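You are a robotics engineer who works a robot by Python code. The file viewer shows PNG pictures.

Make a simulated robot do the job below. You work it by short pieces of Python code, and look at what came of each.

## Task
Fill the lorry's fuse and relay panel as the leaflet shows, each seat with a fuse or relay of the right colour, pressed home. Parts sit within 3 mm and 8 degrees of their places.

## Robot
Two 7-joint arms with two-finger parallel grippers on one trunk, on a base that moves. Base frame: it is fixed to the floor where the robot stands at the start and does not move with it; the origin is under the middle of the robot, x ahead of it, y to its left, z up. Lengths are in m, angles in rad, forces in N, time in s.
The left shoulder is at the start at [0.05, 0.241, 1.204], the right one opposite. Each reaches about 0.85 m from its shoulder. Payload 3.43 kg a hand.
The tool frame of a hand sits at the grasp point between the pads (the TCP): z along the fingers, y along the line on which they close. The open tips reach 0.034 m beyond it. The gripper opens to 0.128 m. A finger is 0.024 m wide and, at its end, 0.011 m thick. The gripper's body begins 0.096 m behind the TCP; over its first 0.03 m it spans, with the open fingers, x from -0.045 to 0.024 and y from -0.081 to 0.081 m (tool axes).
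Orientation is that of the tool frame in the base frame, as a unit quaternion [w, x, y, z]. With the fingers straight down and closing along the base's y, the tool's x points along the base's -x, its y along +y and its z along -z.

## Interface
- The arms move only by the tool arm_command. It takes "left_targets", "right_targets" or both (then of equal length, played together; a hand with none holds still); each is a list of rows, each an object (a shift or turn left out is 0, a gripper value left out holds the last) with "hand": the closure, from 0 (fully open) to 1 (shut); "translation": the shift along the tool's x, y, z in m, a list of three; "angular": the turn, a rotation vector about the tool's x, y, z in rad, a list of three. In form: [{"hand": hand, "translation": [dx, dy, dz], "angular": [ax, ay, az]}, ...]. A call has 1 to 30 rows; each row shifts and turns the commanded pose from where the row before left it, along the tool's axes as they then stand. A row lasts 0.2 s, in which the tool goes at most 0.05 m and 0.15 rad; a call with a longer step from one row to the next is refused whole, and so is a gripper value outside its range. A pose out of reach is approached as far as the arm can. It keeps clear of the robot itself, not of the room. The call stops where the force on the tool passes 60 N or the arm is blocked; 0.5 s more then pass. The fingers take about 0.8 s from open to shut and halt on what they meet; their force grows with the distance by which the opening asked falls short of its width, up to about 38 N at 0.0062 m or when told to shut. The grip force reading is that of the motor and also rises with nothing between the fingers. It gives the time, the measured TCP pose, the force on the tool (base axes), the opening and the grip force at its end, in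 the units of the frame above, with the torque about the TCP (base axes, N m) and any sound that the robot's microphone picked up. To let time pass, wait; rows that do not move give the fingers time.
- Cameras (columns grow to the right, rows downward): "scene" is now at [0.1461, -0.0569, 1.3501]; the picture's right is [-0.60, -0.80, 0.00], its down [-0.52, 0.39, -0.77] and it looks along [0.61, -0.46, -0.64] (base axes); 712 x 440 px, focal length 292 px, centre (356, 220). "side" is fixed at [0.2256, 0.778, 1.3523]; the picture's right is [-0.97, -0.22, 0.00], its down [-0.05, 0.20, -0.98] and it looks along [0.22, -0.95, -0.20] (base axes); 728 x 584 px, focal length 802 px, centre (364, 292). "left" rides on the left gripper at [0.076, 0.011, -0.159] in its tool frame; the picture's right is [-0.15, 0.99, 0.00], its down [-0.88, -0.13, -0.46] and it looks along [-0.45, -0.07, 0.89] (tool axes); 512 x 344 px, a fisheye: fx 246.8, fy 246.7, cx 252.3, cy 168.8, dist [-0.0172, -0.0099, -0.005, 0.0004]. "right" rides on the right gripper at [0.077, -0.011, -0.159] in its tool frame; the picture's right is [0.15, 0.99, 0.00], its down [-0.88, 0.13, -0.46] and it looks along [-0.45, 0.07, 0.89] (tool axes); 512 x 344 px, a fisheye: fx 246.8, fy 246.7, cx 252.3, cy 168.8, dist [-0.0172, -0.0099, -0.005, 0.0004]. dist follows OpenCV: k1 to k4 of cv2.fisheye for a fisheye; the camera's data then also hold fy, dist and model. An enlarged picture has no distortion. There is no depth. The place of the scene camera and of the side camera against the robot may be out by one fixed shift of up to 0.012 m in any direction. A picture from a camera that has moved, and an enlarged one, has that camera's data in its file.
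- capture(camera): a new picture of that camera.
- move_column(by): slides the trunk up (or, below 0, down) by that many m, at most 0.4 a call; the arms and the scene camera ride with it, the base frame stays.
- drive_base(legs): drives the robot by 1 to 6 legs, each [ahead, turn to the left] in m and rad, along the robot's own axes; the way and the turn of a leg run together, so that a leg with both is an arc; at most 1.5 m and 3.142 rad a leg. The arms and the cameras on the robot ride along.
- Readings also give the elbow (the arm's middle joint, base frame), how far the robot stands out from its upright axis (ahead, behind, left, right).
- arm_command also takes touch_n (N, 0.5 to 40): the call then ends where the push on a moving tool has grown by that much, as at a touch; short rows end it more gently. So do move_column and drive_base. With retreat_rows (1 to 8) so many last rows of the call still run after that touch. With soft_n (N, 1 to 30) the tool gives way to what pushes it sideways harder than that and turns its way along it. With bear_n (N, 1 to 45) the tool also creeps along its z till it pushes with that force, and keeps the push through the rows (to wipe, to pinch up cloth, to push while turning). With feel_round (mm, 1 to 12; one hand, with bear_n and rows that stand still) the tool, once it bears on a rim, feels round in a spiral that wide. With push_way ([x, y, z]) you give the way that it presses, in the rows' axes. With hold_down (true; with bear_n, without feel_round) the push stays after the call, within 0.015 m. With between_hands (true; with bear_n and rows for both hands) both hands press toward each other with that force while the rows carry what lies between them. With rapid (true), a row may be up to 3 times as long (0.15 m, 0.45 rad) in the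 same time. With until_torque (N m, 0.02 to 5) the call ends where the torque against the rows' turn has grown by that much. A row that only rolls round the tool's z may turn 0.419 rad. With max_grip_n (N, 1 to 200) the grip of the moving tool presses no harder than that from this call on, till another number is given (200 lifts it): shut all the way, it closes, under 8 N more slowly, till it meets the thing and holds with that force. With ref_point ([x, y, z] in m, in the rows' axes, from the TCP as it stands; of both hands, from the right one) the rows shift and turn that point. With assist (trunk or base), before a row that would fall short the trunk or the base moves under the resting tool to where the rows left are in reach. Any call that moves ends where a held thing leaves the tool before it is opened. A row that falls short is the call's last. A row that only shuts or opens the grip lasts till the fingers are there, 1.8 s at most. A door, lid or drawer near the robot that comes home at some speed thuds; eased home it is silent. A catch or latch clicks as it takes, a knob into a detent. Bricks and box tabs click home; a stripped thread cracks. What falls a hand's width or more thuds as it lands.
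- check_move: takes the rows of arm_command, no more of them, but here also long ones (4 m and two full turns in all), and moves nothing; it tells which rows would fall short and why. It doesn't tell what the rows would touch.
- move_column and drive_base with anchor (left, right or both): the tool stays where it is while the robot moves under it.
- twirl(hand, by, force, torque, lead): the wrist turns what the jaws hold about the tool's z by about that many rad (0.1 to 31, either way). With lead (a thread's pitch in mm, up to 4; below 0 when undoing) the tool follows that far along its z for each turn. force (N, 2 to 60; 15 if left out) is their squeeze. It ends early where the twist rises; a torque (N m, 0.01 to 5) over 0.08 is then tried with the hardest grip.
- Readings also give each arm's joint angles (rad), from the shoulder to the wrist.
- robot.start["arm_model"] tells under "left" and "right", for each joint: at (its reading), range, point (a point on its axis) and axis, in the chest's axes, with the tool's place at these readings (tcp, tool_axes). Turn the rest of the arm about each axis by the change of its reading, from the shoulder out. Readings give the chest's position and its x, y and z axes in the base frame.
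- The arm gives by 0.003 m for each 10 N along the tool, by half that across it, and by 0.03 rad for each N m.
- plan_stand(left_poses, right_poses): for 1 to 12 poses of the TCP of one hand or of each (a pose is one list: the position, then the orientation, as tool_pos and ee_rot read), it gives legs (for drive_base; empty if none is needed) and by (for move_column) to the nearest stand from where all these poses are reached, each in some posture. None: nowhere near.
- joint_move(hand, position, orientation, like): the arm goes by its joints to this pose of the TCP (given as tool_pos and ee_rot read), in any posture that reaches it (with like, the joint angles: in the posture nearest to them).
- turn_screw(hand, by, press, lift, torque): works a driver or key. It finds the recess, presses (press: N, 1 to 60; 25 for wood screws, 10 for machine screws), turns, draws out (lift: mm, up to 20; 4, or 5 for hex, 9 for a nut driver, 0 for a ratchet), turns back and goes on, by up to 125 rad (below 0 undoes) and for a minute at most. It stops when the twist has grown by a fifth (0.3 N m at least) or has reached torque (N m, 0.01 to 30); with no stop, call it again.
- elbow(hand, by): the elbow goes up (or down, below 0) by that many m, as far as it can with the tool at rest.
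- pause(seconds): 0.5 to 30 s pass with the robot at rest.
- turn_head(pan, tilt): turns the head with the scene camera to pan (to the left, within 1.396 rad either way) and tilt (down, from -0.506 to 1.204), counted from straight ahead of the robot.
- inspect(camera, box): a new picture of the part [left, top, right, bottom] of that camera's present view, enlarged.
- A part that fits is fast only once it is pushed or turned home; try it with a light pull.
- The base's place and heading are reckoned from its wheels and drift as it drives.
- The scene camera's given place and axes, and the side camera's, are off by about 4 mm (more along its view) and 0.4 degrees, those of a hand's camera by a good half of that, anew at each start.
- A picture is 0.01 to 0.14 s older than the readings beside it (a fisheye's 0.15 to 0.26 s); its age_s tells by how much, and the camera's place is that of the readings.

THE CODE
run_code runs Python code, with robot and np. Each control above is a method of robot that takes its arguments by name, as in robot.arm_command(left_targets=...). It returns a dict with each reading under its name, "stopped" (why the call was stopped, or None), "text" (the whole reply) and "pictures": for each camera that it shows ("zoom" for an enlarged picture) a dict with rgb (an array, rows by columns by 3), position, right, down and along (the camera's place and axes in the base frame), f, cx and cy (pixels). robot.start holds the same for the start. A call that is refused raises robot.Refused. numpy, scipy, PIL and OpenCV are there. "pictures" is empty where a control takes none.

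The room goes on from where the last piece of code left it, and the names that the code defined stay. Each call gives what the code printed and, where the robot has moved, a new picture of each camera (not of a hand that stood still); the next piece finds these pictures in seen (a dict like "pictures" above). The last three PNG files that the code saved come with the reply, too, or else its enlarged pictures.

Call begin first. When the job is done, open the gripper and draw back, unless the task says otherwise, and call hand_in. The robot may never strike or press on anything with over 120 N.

Request:
begin()

```text
The code runs in /workdir/runs/start0.
clock: 0.0
left_tool_pos: [0.3044, -0.0224, 1.2861]
left_ee_rot: [0.0, -0.002, 1.0, -0.001]
left_wrist_force: [-0.5, -1.0, -0.7]
left_ft_torque: [-0.03, -0.02, 0.02]
left_opening: 0.1279
left_gripper_force: 0.1
left_joint angles: [2.257, 0.103, -1.297, 1.438, -0.89, 1.93, -1.578]
left_elbow: [0.288, 0.253, 1.4062]
right_tool_pos: [0.3251, -0.4148, 1.2816]
right_ee_rot: [-0.001, 0.0, 1.0, 0.001]
right_wrist_force: [-0.6, 1.3, -0.4]
right_ft_torque: [0.0, 0.0, 0.0]
right_opening: 0.1279
right_gripper_force: 0.1
right_joint angles: [0.086, 2.281, 0.34, 1.604, 2.339, -1.887, 0.258]
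right_elbow: [0.053, -0.4736, 1.4118]
trunk travel left (down, up): [-0.375, 0.026]
robot x, y, heading: [-0.0005, 0.0014, -0.004]
stands out: [0.371, 0.28, 0.317, 0.541]
chest position: [0.0002, 0.0001, 1.2043]
chest axes: [[1.0, 0.0, 0.0], [0.0, 1.0, 0.0], [0.0, 0.0, 1.0]]
head pan, tilt: [-0.642, 0.7]
at 0 s; pictures: scene, right, left, side
```

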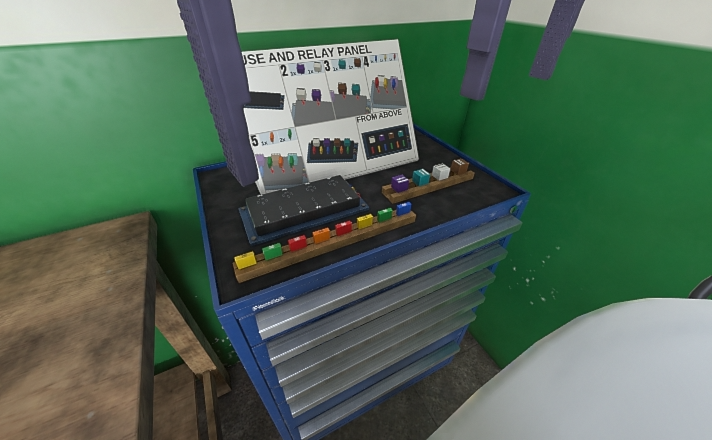

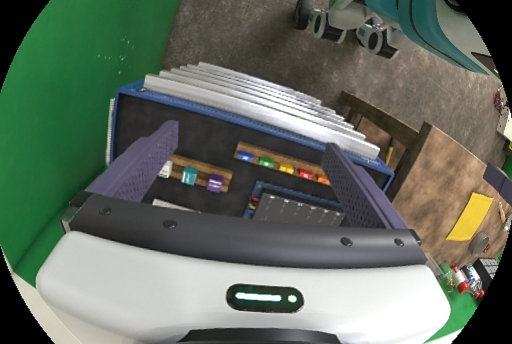

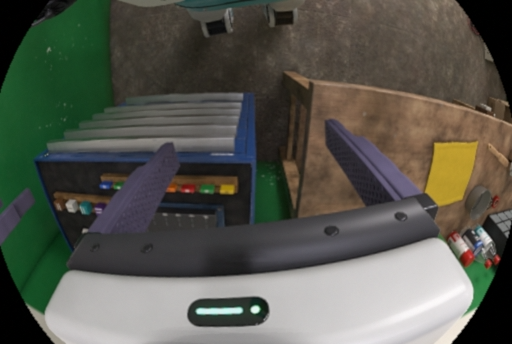

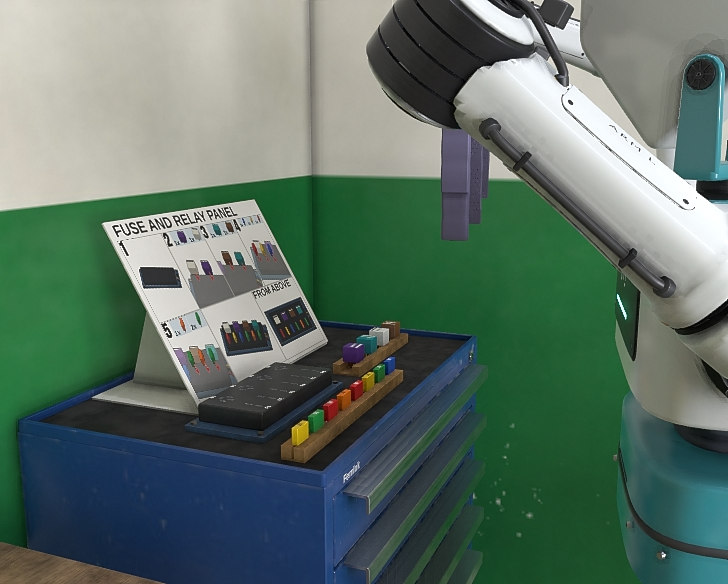

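```python
import numpy as np
from PIL import Image
print(robot.start.keys())
print(robot.start["arm_model"])
r=robot.inspect(camera="scene", box=[236,30,426,200])
print(r['text'])
Image.fromarray(r['pictures']['zoom']['rgb']).save('a.png')
print({k:v for k,v in r['pictures']['zoom'].items() if k!='rgb'})
r=robot.inspect(camera="scene", box=[226,150,486,290])
Image.fromarray(r['pictures']['zoom']['rgb']).save('b.png')
r=robot.inspect(camera="side", box=[95,190,345,420])
Image.fromarray(r['pictures']['zoom']['rgb']).save('c.png')
```

```text
dict_keys(['stopped', 'text', 'clock', 'left_tool_pos', 'left_ee_rot', 'left_wrist_force', 'left_ft_torque', 'left_opening', 'left_gripper_force', 'left_joint angles', 'left_elbow', 'right_tool_pos', 'right_ee_rot', 'right_wrist_force', 'right_ft_torque', 'right_opening', 'right_gripper_force', 'right_joint angles', 'right_elbow', 'trunk travel left (down, up)', 'robot x, y, heading', 'stands out', 'chest position', 'chest axes', 'head pan, tilt', 'pictures', 'arm_model'])
{'left': {'at': [2.25723, 0.10367, -1.29713, 1.43867, -0.88942, 1.92964, -1.5769], 'range': [[-1.15192, 2.96706], [-0.40143, 2.56563], [-2.56563, 2.56563], [0.03491, 2.51327], [-2.86234, 2.86234], [-2.00713, 2.00713], [-3.00197, 3.00197]], 'point': [[0.05, 0.1767, 0.0], [0.05, 0.2411, 0.0], [0.1216, 0.2508, 0.0586], [0.2866, 0.2541, 0.2009], [0.3029, 0.1688, 0.2465], [0.3045, -0.022, 0.3185], [0.3045, -0.0221, 0.2635]], 'axis': [[0.0, -1.0, 0.0], [-0.6337, 0.0, 0.7735], [-0.7694, -0.1035, -0.6303], [0.6318, -0.2688, -0.727], [-0.0079, 0.9356, -0.3529], [1.0, 0.0083, -0.0005], [0.0005, 0.0017, 1.0]], 'slides': [False, False, False, False, False, False, False], 'tcp': [0.3044, -0.0225, 0.0825], 'tool_axes': [[-1.0, -0.0022, 0.0005], [-0.0022, 1.0, -0.0017], [-0.0005,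 -0.0017, -1.0]]}, 'right': {'at': [0.0857, 2.28062, 0.33999, 1.60413, 2.33839, -1.88635, 0.25866], 'range': [[-1.15192, 2.96706], [-0.40143, 2.56563], [-2.56563, 2.56563], [0.03491, 2.51327], [-2.86234, 2.86234], [-2.00713, 2.00713], [-3.00197, 3.00197]], 'point': [[0.05, -0.1768, 0.0], [0.05, -0.2412, 0.0], [0.0448, -0.3117, 0.0604], [0.0511, -0.4719, 0.2079], [0.1388, -0.4637, 0.251], [0.3263, -0.4142, 0.3144], [0.3263, -0.4142, 0.2594]], 'axis': [[0.0, -1.0, 0.0], [-0.9963, 0.0, -0.0855], [-0.0557, -0.7585, 0.6493], [-0.3934, 0.6144, 0.6839], [0.919, 0.2425, 0.3109], [0.2551, -0.9669, -0.0001], [0.0005, 0.0002, -1.0]], 'slides': [False, False, False, False, False, False, False], 'tcp': [0.3264, -0.4142, 0.0784], 'tool_axes': [[-1.0, 0.0007, -0.0005], [0.0007, 1.0, 0.0002], [0.0005, 0.0002, -1.0]]}}
2.59 times; it has an f, cx and cy of its own
{'position': array([ 0.1461, -0.0569,  1.3501]), 'right': array([-0.5989, -0.8008,  0.    ]), 'down': array([-0.5157,  0.3856, -0.7651]), 'along': array([ 0.6127, -0.4582, -0.6439]), 'f': 754.8, 'cx': 420.7, 'cy': 491.8, 'age_s': 0.133}
at 0 s; pictures: a.png, b.png, c.png
```

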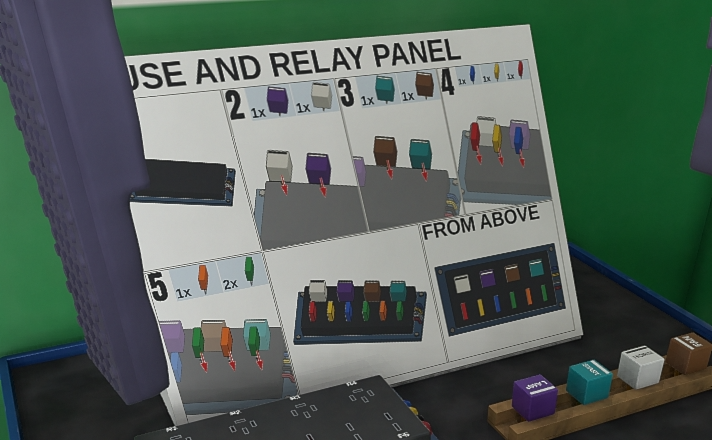

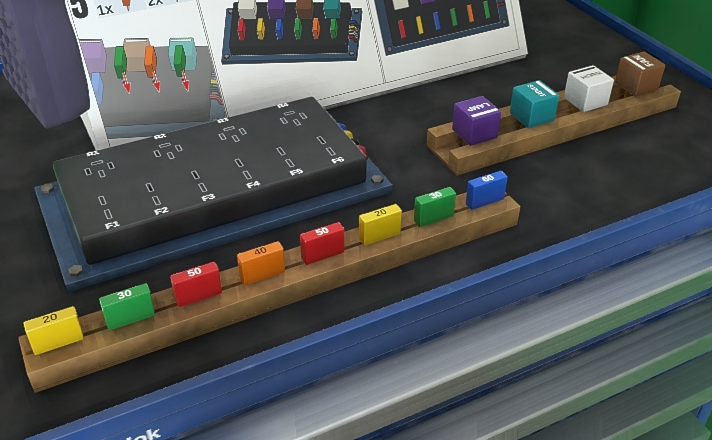

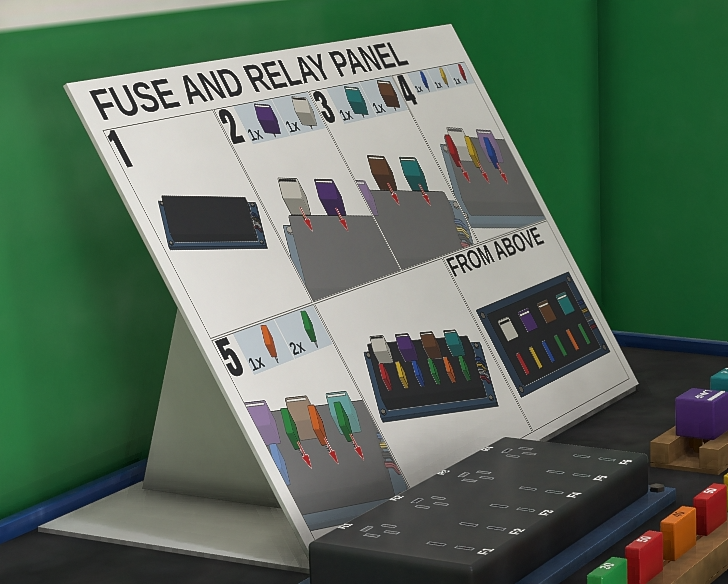

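```python
r=robot.inspect(camera="scene", box=[355,112,425,168])
Image.fromarray(r['pictures']['zoom']['rgb']).save('a.png')
r=robot.inspect(camera="scene", box=[375,150,485,210])
Image.fromarray(r['pictures']['zoom']['rgb']).save('b.png')
r=robot.inspect(camera="scene", box=[236,165,376,250])
Image.fromarray(r['pictures']['zoom']['rgb']).save('c.png')
```

```text
at 0 s; pictures: a.png, b.png, c.png
```

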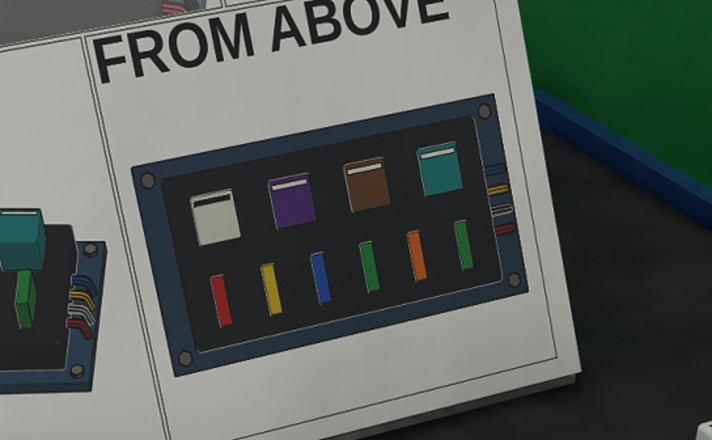

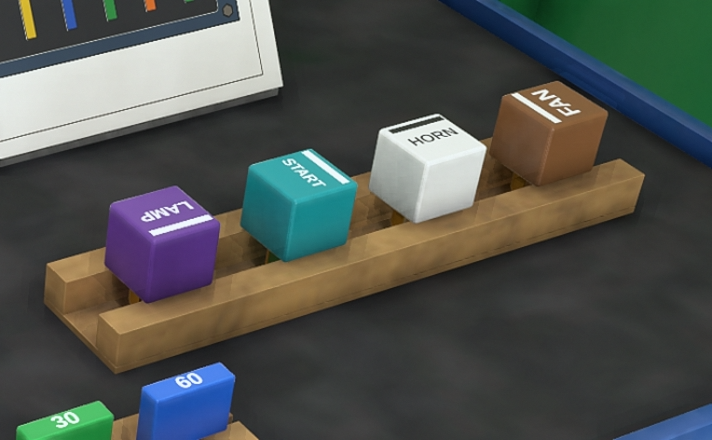

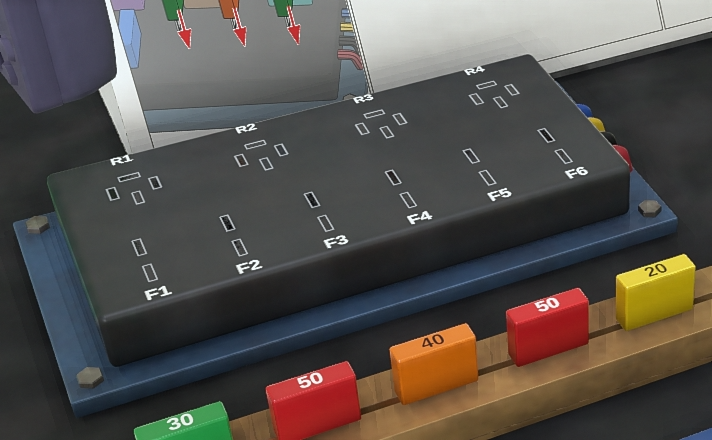

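```python
r=robot.inspect(camera="scene", box=[275,52,410,130])
Image.fromarray(r['pictures']['zoom']['rgb']).save('a.png')
r=robot.inspect(camera="side", box=[320,305,420,385])
Image.fromarray(r['pictures']['zoom']['rgb']).save('b.png')
r=robot.inspect(camera="side", box=[260,360,410,480])
Image.fromarray(r['pictures']['zoom']['rgb']).save('c.png')
```

```text
at 0 s; pictures: a.png, b.png, c.png
```

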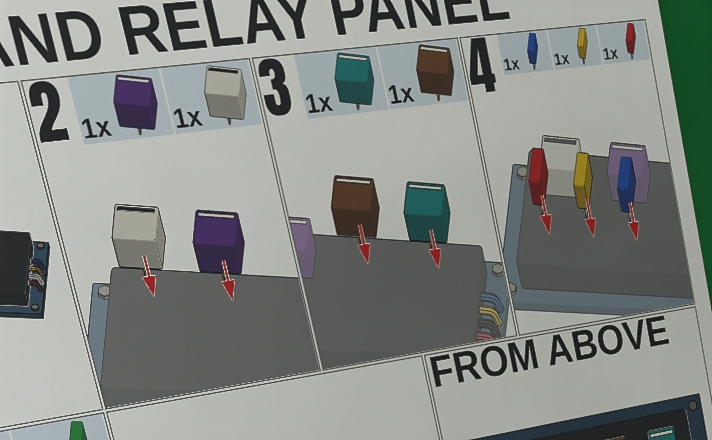

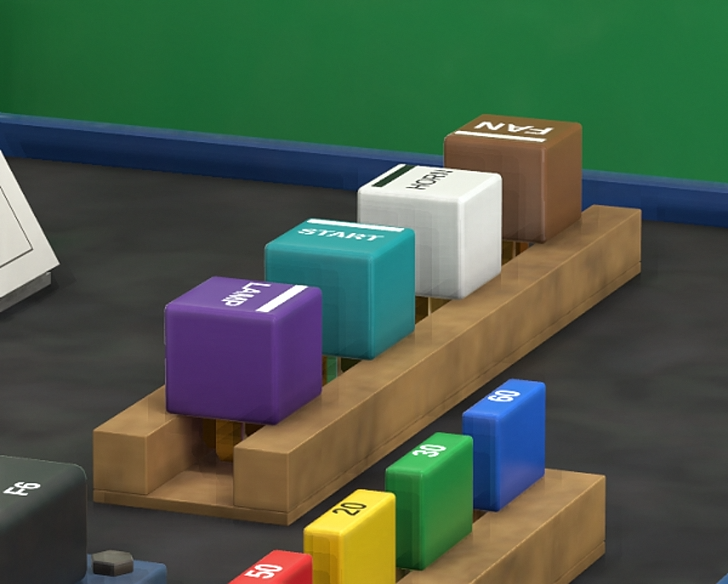

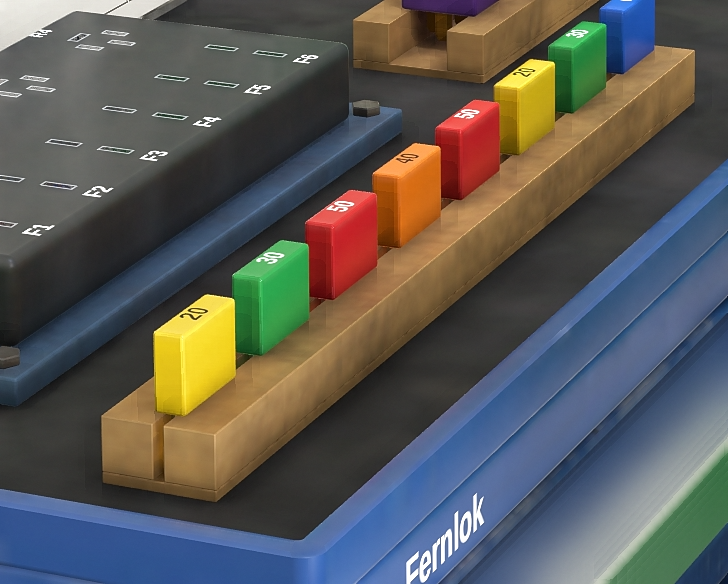

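```python
import cv2, pickle
from scipy.spatial.transform import Rotation as Rot
from scipy.optimize import least_squares
from PIL import Image, ImageDraw
np.set_printoptions(precision=4,suppress=True,linewidth=150)
def Rq(q): return Rot.from_quat([q[1],q[2],q[3],q[0]]).as_matrix()
def qR(R):
    q=Rot.from_matrix(R).as_quat(); return [float(q[3]),float(q[0]),float(q[1]),float(q[2])]
def camR(p):
    M=np.array([p['right'],p['down'],p['along']]).T
    U,S,Vt=np.linalg.svd(M); return U@Vt
def ray(p,u,v):
    if 'dist' in p:
        K=np.array([[p['f'],0,p['cx']],[0,p['fy'],p['cy']],[0,0,1]])
        x=cv2.fisheye.undistortPoints(np.array([[[u,v]]],float),K,np.array(p['dist'],float))[0,0]
        d=np.array([x[0],x[1],1])
    else:
        d=np.array([(u-p['cx'])/p['f'],(v-p['cy'])/p['f'],1])
    d=camR(p)@d
    return np.array(p['position']),d/np.linalg.norm(d)
def proj(p,X):
    X=np.atleast_2d(X); c=(X-np.array(p['position']))@camR(p)
    if 'dist' in p:
        r=np.hypot(c[:,0],c[:,1]); th=np.arctan2(r,c[:,2]); k=p['dist']
        td=th*(1+k[0]*th**2+k[1]*th**4+k[2]*th**6+k[3]*th**8)
        s=td/np.maximum(r,1e-12)
        return np.stack([p['f']*c[:,0]*s+p['cx'],p['fy']*c[:,1]*s+p['cy']],1)
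    return np.stack([p['f']*c[:,0]/c[:,2]+p['cx'],p['f']*c[:,1]/c[:,2]+p['cy']],1)
def tri(rays):
    A=np.zeros((3,3));b=np.zeros(3)
    for o,d in rays:
        M=np.eye(3)-np.outer(d,d);A+=M;b+=M@o
    X=np.linalg.solve(A,b)
    return X,[float(np.linalg.norm(np.cross(X-o,d))) for o,d in rays]
def onz(p,u,v,z):
    o,d=ray(p,u,v); return o+d*(z-o[2])/d[2]
S0=robot.start['pictures']
for k in S0: print(k,{a:b for a,b in S0[k].items() if a!='rgb'})
def Z(cam,box): return robot.inspect(camera=cam,box=box)['pictures']['zoom']
sc_pan=Z("scene",[236,165,376,250]); sd_f=Z("side",[260,360,410,480]); sc_all=Z("scene",[226,150,486,290]); sc_rel=Z("scene",[375,150,485,210]); sd_rel=Z("side",[320,305,420,385])
for n,a,b in [('F6',(sc_pan,577,173),(sd_f,307,58)),('F2',(sc_pan,249,266),(sd_f,100,191)),('F1',(sc_pan,158,292),(sd_f,38,230)),('R4',(sc_pan,474,70),(sd_f,42,34)),
 ('y20',(sc_all,50,318),(sd_f,195,314)),('o40',(sc_all,260,251),(sd_f,407,158)),('b60',(sc_rel,188,378),(sd_rel,504,395)),('lamp',(sc_rel,164,211),(sd_rel,244,296)),('fan',(sc_rel,554,102),(sd_rel,513,128)),('rackbot',(sc_rel,117,372),(sd_rel,288,524))]:
    print(n,*tri([ray(*a),ray(*b)]))
```

```text
scene {'position': array([ 0.1461, -0.0569,  1.3501]), 'right': array([-0.5989, -0.8008,  0.    ]), 'down': array([-0.5157,  0.3856, -0.7651]), 'along': array([ 0.6127, -0.4582, -0.6439]), 'f': 291.6, 'cx': 356.0, 'cy': 220.0, 'age_s': 0.133}
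right {'position': array([ 0.2505, -0.4265,  1.4418]), 'right': array([-0.1462,  0.9892, -0.0003]), 'down': array([0.8795, 0.1301, 0.4577]), 'along': array([ 0.4528,  0.0667, -0.8891]), 'f': 246.8, 'cx': 252.3, 'cy': 168.8, 'fy': 246.7, 'dist': array([-0.0172, -0.0099, -0.005 ,  0.0004]), 'model': 'fisheye', 'age_s': 0.165}
left {'position': array([ 0.2279, -0.0111,  1.4455]), 'right': array([ 0.1443,  0.9895, -0.0012]), 'down': array([ 0.8812, -0.1279,  0.4551]), 'along': array([ 0.4502, -0.0667, -0.8904]), 'f': 246.8, 'cx': 252.3, 'cy': 168.8, 'fy': 246.7, 'dist': array([-0.0172, -0.0099, -0.005 ,  0.0004]), 'model': 'fisheye', 'age_s': 0.187}
side {'position': array([0.2256, 0.778 , 1.3523]), 'right': array([-0.9746, -0.224 ,  0.    ]), 'down': array([-0.0451,  0.1961, -0.9795]), 'along': array([ 0.2194, -0.9547, -0.2013]), 'f': 802.3, 'cx': 364.0, 'cy': 292.0, 'age_s': 0.122}
F6 [ 0.5474 -0.341   0.9925] [0.002466301390994936, 0.002466301390994797]
F2 [ 0.5696 -0.2057  0.9941] [0.0034043234330947024, 0.0034043234330948047]
F1 [ 0.5759 -0.1721  0.994 ] [0.003485204610872873, 0.0034852046108729286]
R4 [ 0.6376 -0.3493  0.9925] [0.0033273658938522462, 0.0033273658938518923]
y20 [ 0.5106 -0.1057  1.0001] [0.0033838806822994397, 0.003383880682299381]
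o40 [ 0.4888 -0.2366  0.9989] [0.0026959662948448267, 0.0026959662948450257]
b60 [ 0.4601 -0.4126  0.9972] [0.002220859777962982, 0.0022208597779629427]
lamp [ 0.5317 -0.4698  0.9998] [0.002454183476763816, 0.0024541834767638384]
fan [ 0.5029 -0.6443  0.9982] [0.001457967797353038, 0.001457967797352923]
rackbot [ 0.5134 -0.4361  0.957 ] [0.002141761665565008, 0.002141761665565152]
at 0 s; pictures: 013_zoom.png, 014_zoom.png, 015_zoom.png
```

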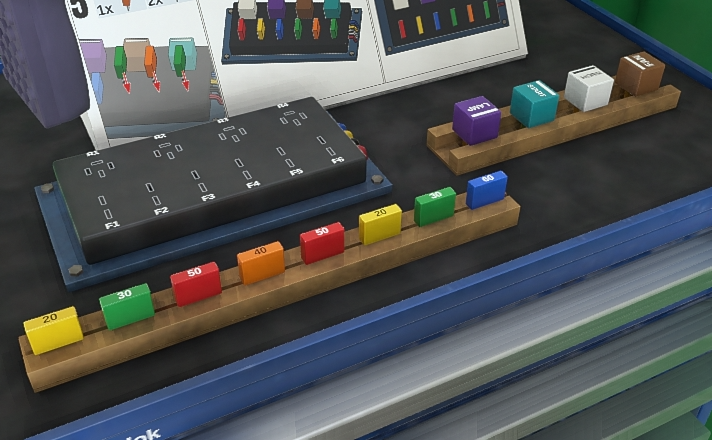

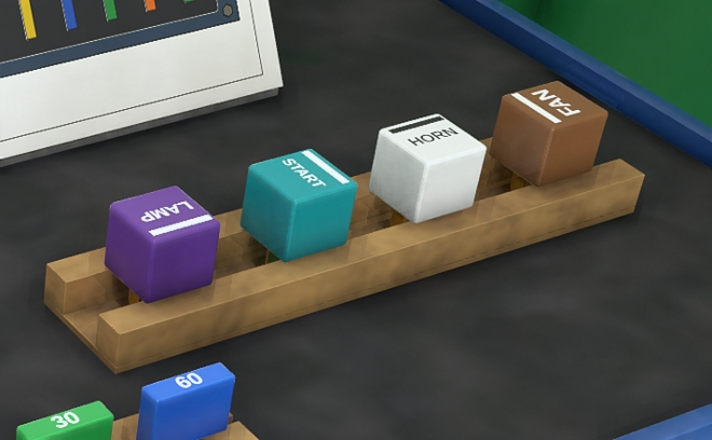

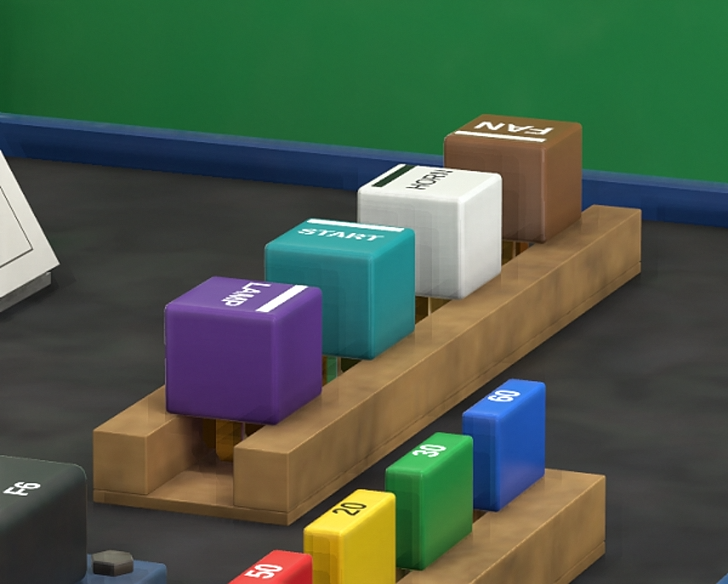

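```python
sc_l=Z("scene",[236,30,426,200]); sd_l=Z("side",[95,190,345,420])
for n,a,b in [('topright',(sc_l,529,25),(sd_l,451,25)),('botright',(sc_l,582,336),(sd_l,638,383)),('2',(sc_l,236,104),(sd_l,229,127)),('5',(sc_l,158,287),(sd_l,229,357))]:
    print(n,*tri([ray(*a),ray(*b)]))
last=robot.start
def upd(r):
    global last
    if 'right_tool_pos' in r: last=r
    return r
def pose(side='right'):
    return np.array(last[side+'_tool_pos']),Rq(last[side+'_ee_rot'])
Rdown=np.diag([-1.,1,-1])
def Ryaw(deg): return Rot.from_euler('z',deg,degrees=True).as_matrix()@Rdown
def yawof(R): return np.degrees(np.arctan2(-R[1,0],-R[0,0]))
def mkrows(p0,R0,p1,R1,step=0.04,ast=0.13,hand=None,rv=None):
    if rv is None: rv=Rot.from_matrix(R0.T@R1).as_rotvec()
    n=int(max(1,np.ceil(np.linalg.norm(p1-p0)/step),np.ceil(np.linalg.norm(rv)/ast)))
    rows=[];R=R0.copy();d=(np.array(p1)-p0)/n
    for i in range(n):
        row={'translation':[float(x) for x in R.T@d],'angular':[float(x) for x in rv/n]}
        if hand is not None: row['hand']=float(hand)
        rows.append(row); R=R@Rot.from_rotvec(rv/n).as_matrix()
    return rows
def st(side='right'):
    p,R=pose(side)
    print(side,'t=%.1f'%last['clock'],p,'yaw %.2f'%yawof(R),'z',R[:,2],'F',last[side+'_wrist_force'],'T',last[side+'_ft_torque'],'open',last[side+'_opening'],'gf',last[side+'_gripper_force'],'stop',last['stopped'])
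def goto(p1,R1=None,side='right',hand=None,step=0.04,ast=0.13,**kw):
    p0,R0=pose(side)
    if R1 is None: R1=R0
    rows=mkrows(p0,R0,np.array(p1,float),R1,step,ast,hand)
    for i in range(0,len(rows),30):
        r=upd(robot.arm_command(**{side+'_targets':rows[i:i+30]},**kw))
        if r['stopped']: print('STOP',r['stopped']); break
    return r
def chk(p1,R1,side='right'):
    p0,R0=pose(side)
    return robot.check_move(**{side+'_targets':mkrows(p0,R0,np.array(p1,float),R1,0.05,0.15)})['text']
print(last['right_tool_pos'],last['right_ee_rot'])
print(chk([0.58,-0.27,1.10],Ryaw(-9.5)))
print(chk([0.58,-0.27,1.02],Ryaw(80)))
print(chk([0.58,-0.27,1.02],Ryaw(-100)))
print(chk([0.50,-0.64,1.0],Ryaw(80)))
print(chk([0.51,-0.11,1.0],Ryaw(80)))
print(chk([0.51,-0.11,1.0],Ryaw(-100)))
```

```text
topright [ 0.7674 -0.6536  1.2213] [0.003278809557649396, 0.0032788095576496024]
botright [ 0.6174 -0.6228  0.9613] [0.0010299394793301113, 0.0010299394793300805]
2 [ 0.7975 -0.35    1.1861] [0.004301586015523495, 0.004301586015523694]
5 [ 0.7466 -0.2347  1.0733] [0.003817030065997174, 0.00381703006599712]
[0.3251, -0.4148, 1.2816] [-0.001, 0.0, 1.0, 0.001]
right hand would fall short: row 7 (row 7: joint 1, 2 at its end (1 is at the shoulder); short by 0.01 m and 0.0 rad; another posture of the arm reaches the last pose; with assist the robot looks for a place from which the rows are in reach)
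right hand would fall short: row 10 (row 10: joint 1, 2 at its end (1 is at the shoulder); short by 0.011 m and 0.035 rad; another posture of the arm reaches the last pose; with assist the robot looks for a place from which the rows are in reach)
right hand would fall short: row 12 (row 12: joint 1, 2 at its end (1 is at the shoulder); short by 0.012 m and 0.052 rad; another posture of the arm reaches the last pose; with assist the robot looks for a place from which the rows are in reach)
every row is in reach
right hand would fall short: row 9, 10 (row 9: joint 1, 2 at its end (1 is at the shoulder); short by 0.025 m and 0.07 rad; another posture of the arm reaches the last pose; with assist the robot looks for a place from which the rows are in reach)
right hand would fall short: row 11, 12 (row 11: joint 1, 2 at its end (1 is at the shoulder); short by 0.033 m and 0.122 rad; another posture of the arm reaches the last pose; with assist the robot looks for a place from which the rows are in reach)
at 0 s; pictures: scene, side, 016_zoom.png, 017_zoom.png
```

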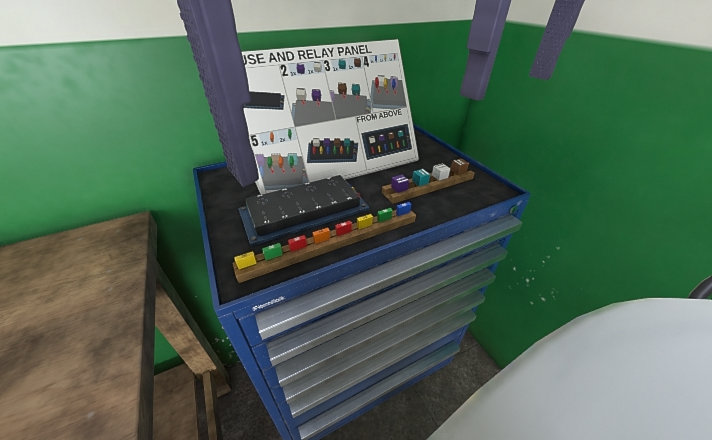

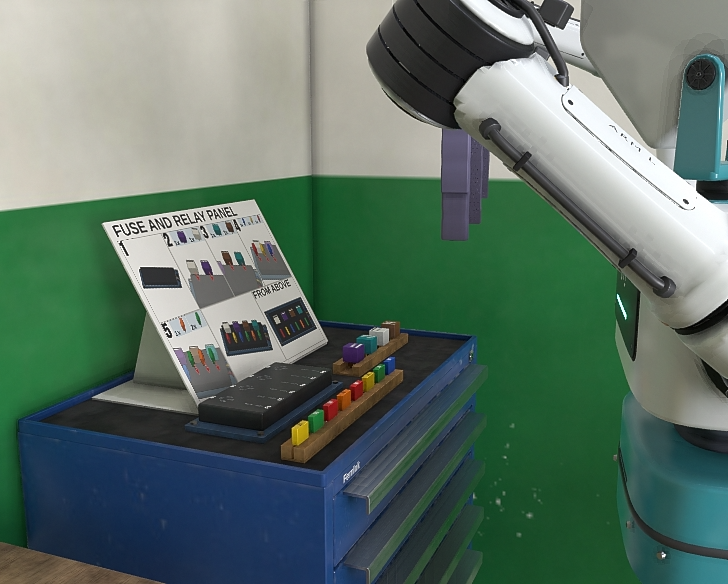

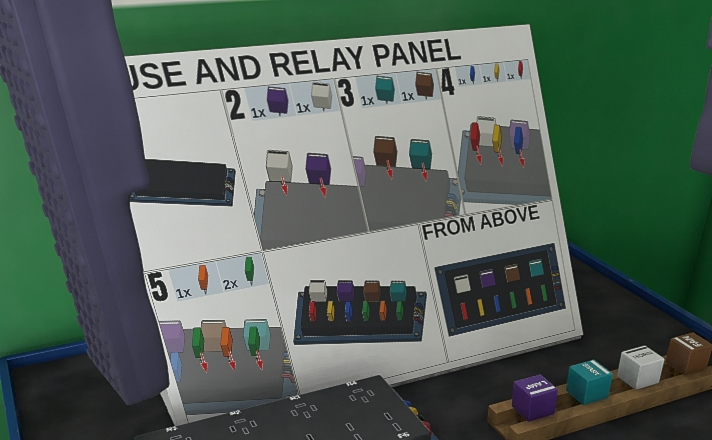

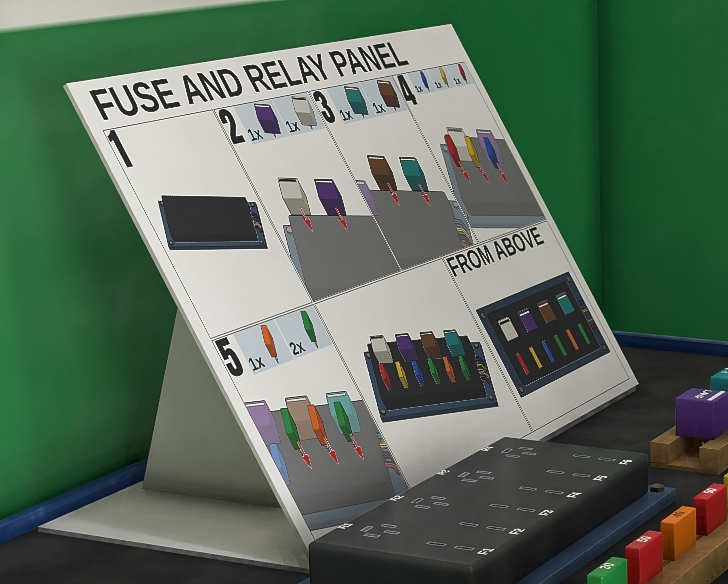

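```python
AM=robot.start['arm_model']
def fk(q,side='right',chest=None,allp=False):
    m=AM[side]; R=np.eye(3); t=np.zeros(3); pts=[]
    for i in range(7):
        a=np.array(m['axis'][i]);a=a/np.linalg.norm(a);p=np.array(m['point'][i])
        pts.append(R@p+t)
        Ri=Rot.from_rotvec(a*(q[i]-m['at'][i])).as_matrix()
        t=t+R@(p-Ri@p); R=R@Ri
    c=np.array(last['chest position']) if chest is None else np.array(chest)
    P=R@np.array(m['tcp'])+t+c; RR=R@np.array(m['tool_axes']).T
    if allp: return P,RR,np.array(pts)+c
    return P,RR
def ik(p,R,q0,side='right',chest=None,w=0.01):
    rg=np.array(AM[side]['range']); mid=rg.mean(1); half=(rg[:,1]-rg[:,0])/2
    def f(q):
        P,RR=fk(q,side,chest)
        return np.r_[(P-p)*10,Rot.from_matrix(R.T@RR).as_rotvec()*3,w*((q-mid)/half)**3]
    s=least_squares(f,np.clip(q0,rg[:,0]+1e-3,rg[:,1]-1e-3),bounds=(rg[:,0],rg[:,1]))
    return s.x,np.linalg.norm(s.fun[:6]),np.min(np.minimum(s.x-rg[:,0],rg[:,1]-s.x))
rng=np.random.default_rng(0); rg=np.array(AM['right']['range'])
sols=[]
for i in range(30):
    q,e,m=ik(np.array([0.57,-0.3,1.03]),Ryaw(-9.5),rng.uniform(rg[:,0],rg[:,1]))
    if e<0.01 and not any(np.abs(q-s).max()<0.2 for s in sols):
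        sols.append(q); print(q,'margin %.2f'%m,'elbow',fk(q,allp=True)[2][3])
print(robot.plan_stand(right_poses=[list(p)+qR(Ryaw(y)) for p,y in [([0.65,-0.2,1.02],-9.5),([0.51,-0.11,1.0],80),([0.5,-0.64,1.0],80),([0.52,-0.53,1.0],-100),([0.53,-0.47,1.0],170)]])['text'])
```

```text
[ 1.9928 -0.3943  2.1369  1.1956 -2.0849 -1.3763 -0.472 ] margin 0.01 elbow [ 0.3216 -0.1377  1.3143]
[-1.0947  2.5441  0.8914  1.1961 -1.0555  1.3753 -2.5638] margin 0.02 elbow [ 0.2915 -0.4025  1.3145]
[ 1.7963  0.6912 -1.7641  1.1958 -1.3923  1.5899 -2.4862] margin 0.42 elbow [ 0.296  -0.4235  1.2567]
[ 1.7695  0.6944 -1.7154  1.1953  1.7184 -1.6113  0.6586] margin 0.40 elbow [ 0.2966 -0.4242  1.2509]
[ 2.0055 -0.3869  2.163   1.196   1.0344  1.3636  2.6772] margin 0.01 elbow [ 0.3209 -0.1396  1.3177]
[ 1.3975 -0.4014  1.0291  1.1958  1.9125  1.9397  2.6216] margin 0.00 elbow [ 0.3396 -0.1358  1.1641]
[-1.1032  2.5388  0.9097  1.1956  2.0723 -1.3834  0.5819] margin 0.03 elbow [ 0.2917 -0.4038  1.3124]
legs: [[0.0, -0.785], [0.1061, 0.0], [0.0, 1.047]]
by: 0.0
at 0 s; pictures: scene, side
```

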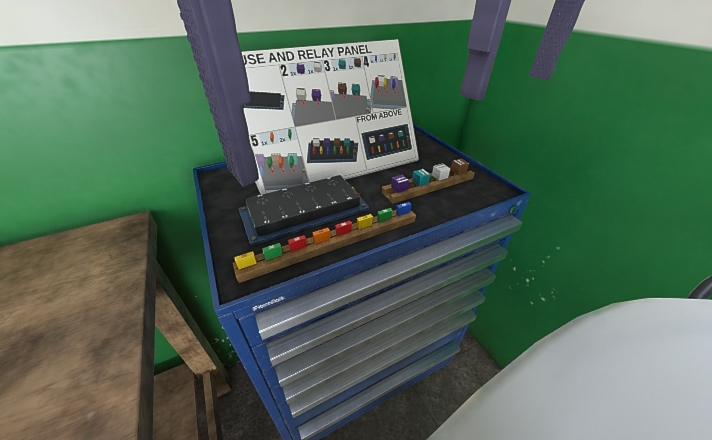

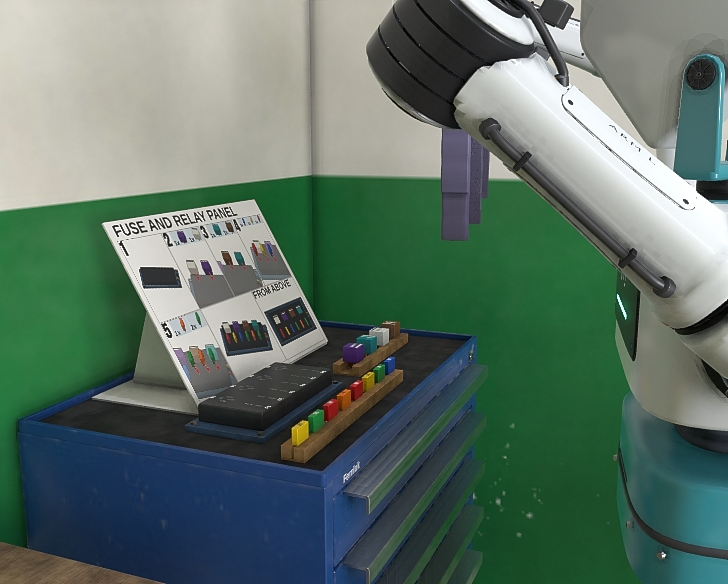

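```python
qg=np.array([1.7695,0.6944,-1.7154,1.1953,1.7184,-1.6113,0.6586])
for p,y in [([0.65,-0.2,1.02],-9.5),([0.65,-0.2,1.1],-9.5),([0.51,-0.11,1.0],80),([0.51,-0.11,1.0],-100),([0.5,-0.645,1.0],80),([0.5,-0.645,1.1],80),([0.52,-0.53,1.0],-100),([0.53,-0.47,1.0],170),([0.46,-0.41,1.0],80),([0.42,-0.40,1.2],-9.5)]:
    q0=qg.copy(); q0[6]=0.66-np.radians(y+9.5)
    q,e,m=ik(np.array(p),Ryaw(y),q0); print(p,y,q,'%.3f %.2f'%(e,m),fk(q,allp=True)[2][3])
print('corner',tri([ray(S0['scene'],472,22),ray(S0['side'],313,176)]))
p0,R0=pose('left')
for p in ([0.25,0.25,1.25],[0.28,0.3,1.25],[0.3,0.2,1.28]):
    print(robot.check_move(left_targets=mkrows(p0,R0,np.array(p),R0))['text'])
```

```text
[0.65, -0.2, 1.02] -9.5 [ 1.6458  0.1532 -1.5204  0.451   1.5473 -1.6644  0.4643] 0.000 0.34 [ 0.3586 -0.2687  1.2284]
[0.65, -0.2, 1.1] -9.5 [ 1.7696 -0.0029 -1.2968  0.1354  1.3255 -1.7975  0.3025] 0.034 0.10 [ 0.3529 -0.2209  1.2707]
[0.51, -0.11, 1.0] 80 [ 1.7413  0.4376 -1.7189  1.4711  1.732  -1.5121 -0.379 ] 0.000 0.49 [ 0.3356 -0.3545  1.2504]
[0.51, -0.11, 1.0] -100 [ 1.7936  0.4284 -1.7959  1.4707  1.7864 -1.4631  2.753 ] 0.000 0.25 [ 0.334  -0.3521  1.264 ]
[0.5, -0.645, 1.0] 80 [ 1.6083  0.9304 -1.4475  0.4091  1.4387 -1.6522 -1.9216] 0.000 0.35 [ 0.2511 -0.4777  1.2142]
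[0.5, -0.645, 1.1] 80 [ 1.8342  0.7744 -1.3032  0.1334  1.1424 -1.8029 -2.0651] 0.059 0.10 [ 0.2758 -0.444   1.2705]
[0.52, -0.53, 1.0] -100 [ 1.6646  1.0488 -1.6178  1.0154  1.5923 -1.6247  1.7113] 0.000 0.38 [ 0.2214 -0.4998  1.2194]
[0.53, -0.47, 1.0] 170 [ 1.6724  1.012  -1.6303  1.1572  1.6093 -1.6168 -2.8227] 0.000 0.18 [ 0.2306 -0.4933  1.2214]
[0.46, -0.41, 1.0] 80 [ 1.7024  1.1953 -1.6404  1.6452  1.6227 -1.6199 -0.9469] 0.000 0.39 [ 0.1814 -0.5221  1.2202]
[0.42, -0.4, 1.2] -9.5 [ 2.3491  1.0925 -1.8714  1.547   1.9189 -1.9736  0.6379] 0.000 0.03 [ 0.168  -0.5074  1.3121]
corner (array([ 0.717 , -0.8754,  1.2513]), [0.0007801129746496237, 0.0007801129746498651])
every row is in reach
every row is in reach
every row is in reach
at 0 s; pictures: scene, side
```

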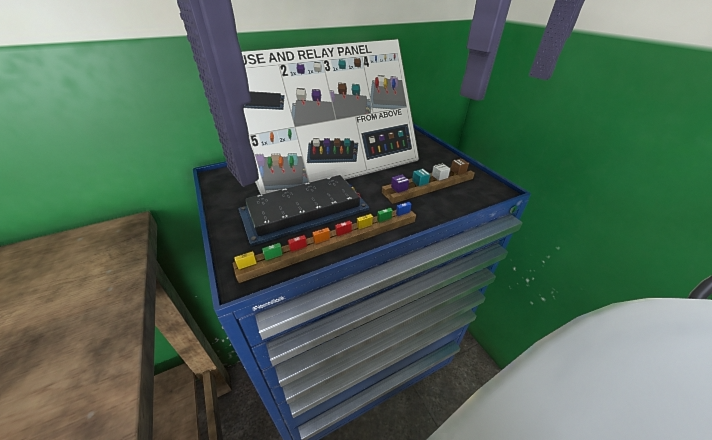

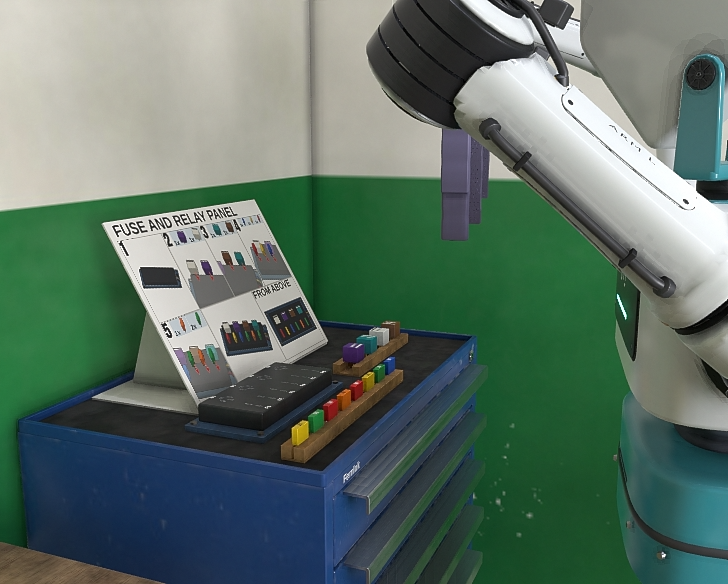

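```python
U=np.array([np.cos(np.radians(-9.5)),np.sin(np.radians(-9.5)),0]);V=np.array([-U[1],U[0],0])
for n,a,b in [('top front left',(S0['scene'],217,312),(S0['side'],325,478)),('handle1 left',(S0['scene'],262,338),(S0['side'],368,514)),('handle1 right',(S0['scene'],521,224),(S0['side'],487,370))]:
    X,e=tri([ray(*a),ray(*b)]);print(n,X,e,X@U,X@V)
for n,a,b in [('caster',(S0['right'],325,38),(S0['left'],215,35)),('caster2',(S0['right'],378,55),(S0['left'],283,25))]:
    X,e=tri([ray(*a),ray(*b)]);print(n,X,e,X@U,X@V, onz(*a,0),onz(*b,0))
a=Z('right',[270,0,510,160]);Image.fromarray(a['rgb']).save('a.png')
a=Z('left',[130,0,370,160]);Image.fromarray(a['rgb']).save('b.png')
```

```text
top front left [ 0.4608 -0.0371  0.9659] [0.0034581621115177827, 0.003458162111517517] 0.4605718980991273 0.03944080780268282
handle1 left [ 0.42   -0.077   0.9063] [0.003380019058660752, 0.003380019058660773] 0.4269700400788984 -0.006619017244296015
handle1 right [ 0.3237 -0.6624  0.9124] [0.0007735096188785208, 0.0007735096188786328] 0.42857738494360587 -0.5998516747773824
caster [ 0.1309 -0.1472  0.4328] [0.0023221605207492616, 0.0023221605207491853] 0.15335817078652775 -0.12362923332842884 [ 0.0829 -0.0274  0.    ] [ 0.086  -0.2056  0.    ]
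caster2 [0.1265 0.1312 0.3863] [0.004484637788618942, 0.004484637788618911] 0.1030726329528973 0.15024595542980598 [0.0872 0.3352 0.    ] [0.0833 0.1829 0.    ]
at 0 s; pictures: a.png, b.png
```

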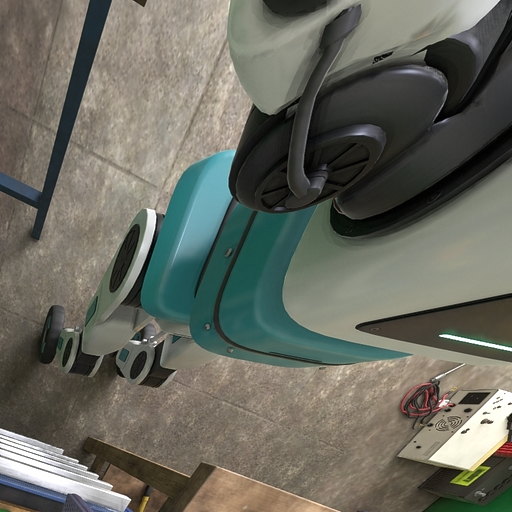

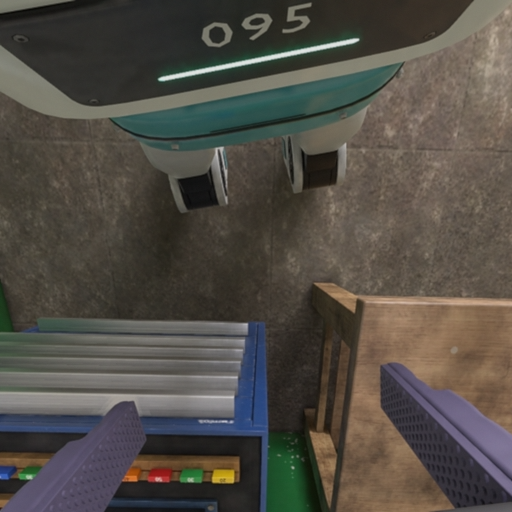

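```python
r=goto([0.26,0.26,1.25],side='left'); st('left')
q,e,m=ik(np.array([0.36,-0.36,1.17]),Ryaw(-9.5),qg); print(q,e,m)
r=upd(robot.joint_move(hand='right',position=[0.36,-0.36,1.17],orientation=qR(Ryaw(-9.5)),like=[float(x) for x in q]))
print(r['text'])
```

```text
left t=2.1 [0.2604 0.2593 1.2503] yaw -0.00 z [ 0.    -0.006 -1.   ] F [-1.2, 0.2, 0.2] T [0.01, 0.0, -0.02] open 0.1279 gf 0.1 stop None
[ 2.2945  1.2336 -1.7452  1.8959  1.9754 -1.9713  0.89  ] 4.694351454628486e-05 0.035837009537563747
clock: 6.9
left_tool_pos: [0.2603, 0.2593, 1.2505]
left_ee_rot: [0.0, -0.001, 1.0, 0.0]
left_wrist_force: [1.0, -1.0, -0.5]
left_ft_torque: [0.03, 0.01, 0.0]
left_opening: 0.1279
left_gripper_force: 0.1
left_joint angles: [2.541, 1.052, -1.616, 2.042, -0.721, 2.012, -1.958]
left_elbow: [0.1485, 0.5, 1.3435]
right_tool_pos: [0.3603, -0.3594, 1.1712]
right_ee_rot: [-0.001, 0.083, 0.997, 0.0]
right_wrist_force: [-0.1, 0.7, 0.2]
right_ft_torque: [-0.01, 0.0, -0.02]
right_opening: 0.1279
right_gripper_force: 0.1
right_joint angles: [2.363, 1.225, -1.827, 1.892, 1.988, -1.953, 0.88]
right_elbow: [0.1408, -0.5233, 1.2846]
trunk travel left (down, up): [-0.375, 0.026]
robot x, y, heading: [-0.0005, 0.0014, -0.004]
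stands out: [0.408, 0.28, 0.562, 0.592]
chest position: [0.0002, 0.0001, 1.204]
chest axes: [[1.0, 0.0, 0.0], [0.0, 1.0, 0.0], [0.0, 0.0, 1.0]]
head pan, tilt: [-0.642, 0.7]
at 7 s; pictures: scene, right, left, side
```

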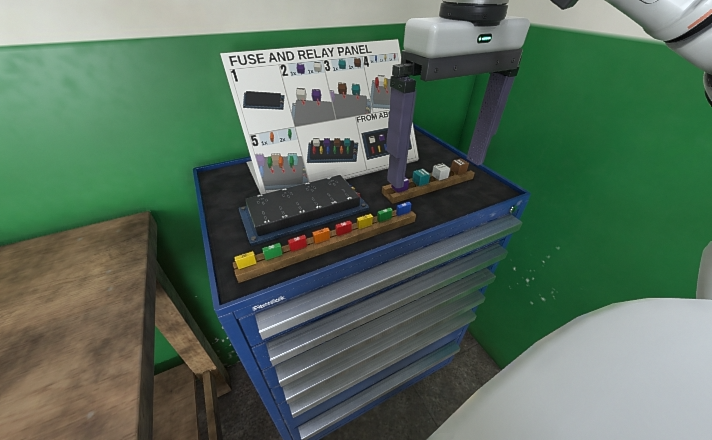

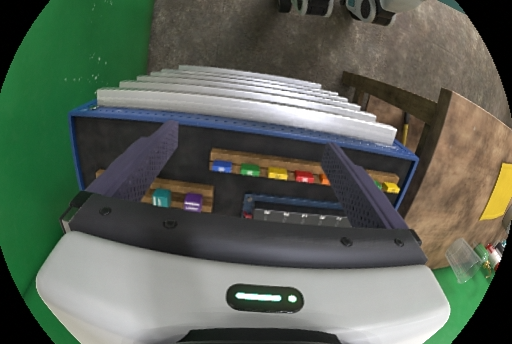

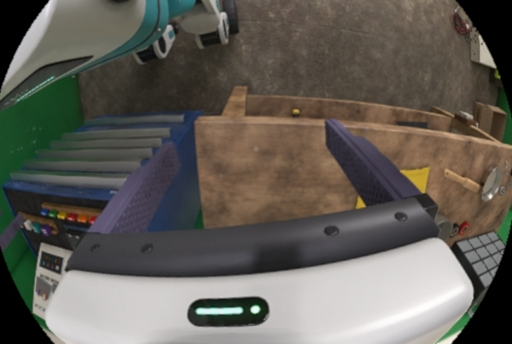

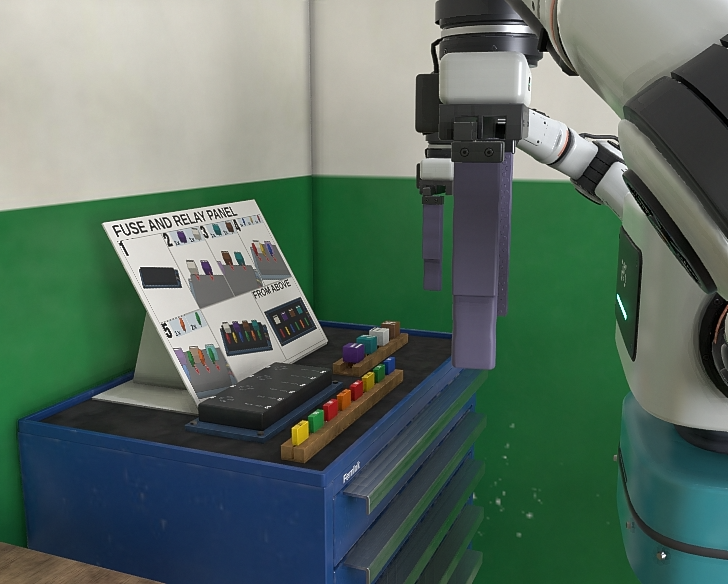

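```python
p0,R0=pose('left')
for p in ([0.12,0.45,1.0],[0.15,0.42,1.0],[0.1,0.48,1.05]):
    print(robot.check_move(left_targets=mkrows(p0,R0,np.array(p),R0))['text'])
print('table edge',tri([ray(seen['left'],196,118),ray(seen['scene'],152,440)]))
print(onz(seen['left'],196,118,0.8),onz(seen['left'],400,125,0.8))
```

```text
left hand would fall short: row 4, 5, 6, 7, 8, 9 (row 4: joint 1, 6 at its end (1 is at the shoulder); short by 0.039 m and 0.0 rad; the last pose is in reach with the trunk moved by -0.05 m; with assist the robot looks for a place from which the rows are in reach)
left hand would fall short: row 4, 5, 6, 7, 8 (row 4: joint 1, 6 at its end (1 is at the shoulder); short by 0.025 m and 0.0 rad; the last pose is in reach with the trunk moved by -0.1 m; with assist the robot looks for a place from which the rows are in reach)
left hand would fall short: row 3, 4, 5, 6, 7, 8, 9 (row 3: joint 1, 6 at its end (1 is at the shoulder); short by 0.029 m and 0.0 rad; another posture of the arm reaches the last pose; with assist the robot looks for a place from which the rows are in reach)
table edge (array([0.3446, 0.1056, 0.8881]), [0.04386528016292161, 0.04386528016292161])
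[0.3244 0.1033 0.8   ] [0.4115 0.6748 0.8   ]
at 7 s; pictures: scene, side
```

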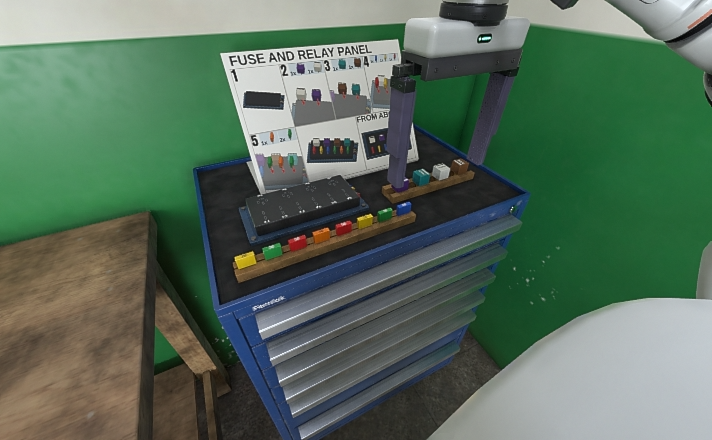

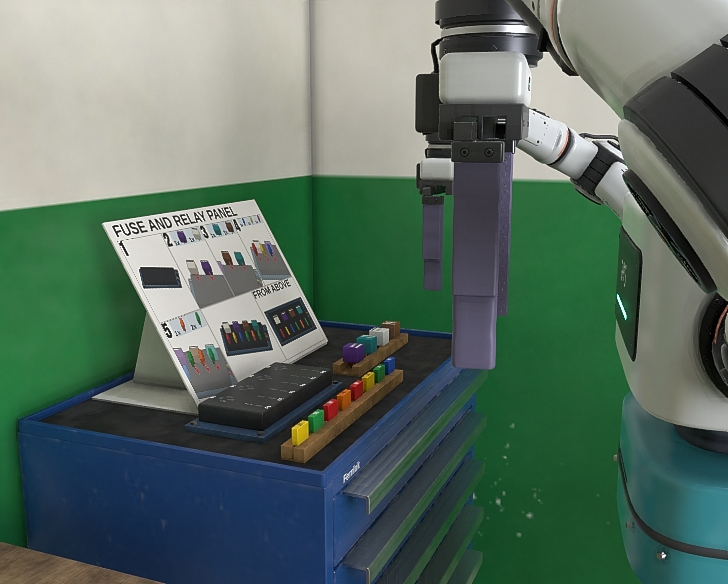

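```python
p0,R0=pose('left')
Rt=lambda a: Rot.from_euler('y',-a,degrees=True).as_matrix()@Rdown
for p,R in (([0.17,0.30,1.25],R0),([0.30,0.26,1.36],Rt(35)),([0.25,0.3,1.36],Rt(25)),([0.15,0.3,1.1],R0),([0.16,0.33,0.95],R0)):
    print(p,robot.check_move(left_targets=mkrows(p0,R0,np.array(p),R))['text'])
```

```text
[0.17, 0.3, 1.25] left hand would fall short: row 2, 3 (row 2: joint 1, 6 at its end (1 is at the shoulder); short by 0.008 m and 0.0 rad; another posture of the arm reaches the last pose; with assist the robot looks for a place from which the rows are in reach)
[0.3, 0.26, 1.36] every row is in reach
[0.25, 0.3, 1.36] left hand would fall short: row 3, 4 (row 3: joint 1, 6 at its end (1 is at the shoulder); short by 0.02 m and 0.07 rad; another posture of the arm reaches the last pose; with assist the robot looks for a place from which the rows are in reach)
[0.15, 0.3, 1.1] left hand would fall short: row 4, 5 (row 4: joint 4 at its end (1 is at the shoulder); short by 0.019 m and 0.0 rad; the last pose is in reach with the trunk moved by -0.1 m; with assist the robot looks for a place from which the rows are in reach)
[0.16, 0.33, 0.95] left hand would fall short: row 5, 6, 7, 8, 9 (row 5: joint 4 at its end (1 is at the shoulder); short by 0.034 m and 0.0 rad; the last pose is in reach with the trunk moved by -0.2 m; with assist the robot looks for a place from which the rows are in reach)
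at 7 s; pictures: scene, side
```

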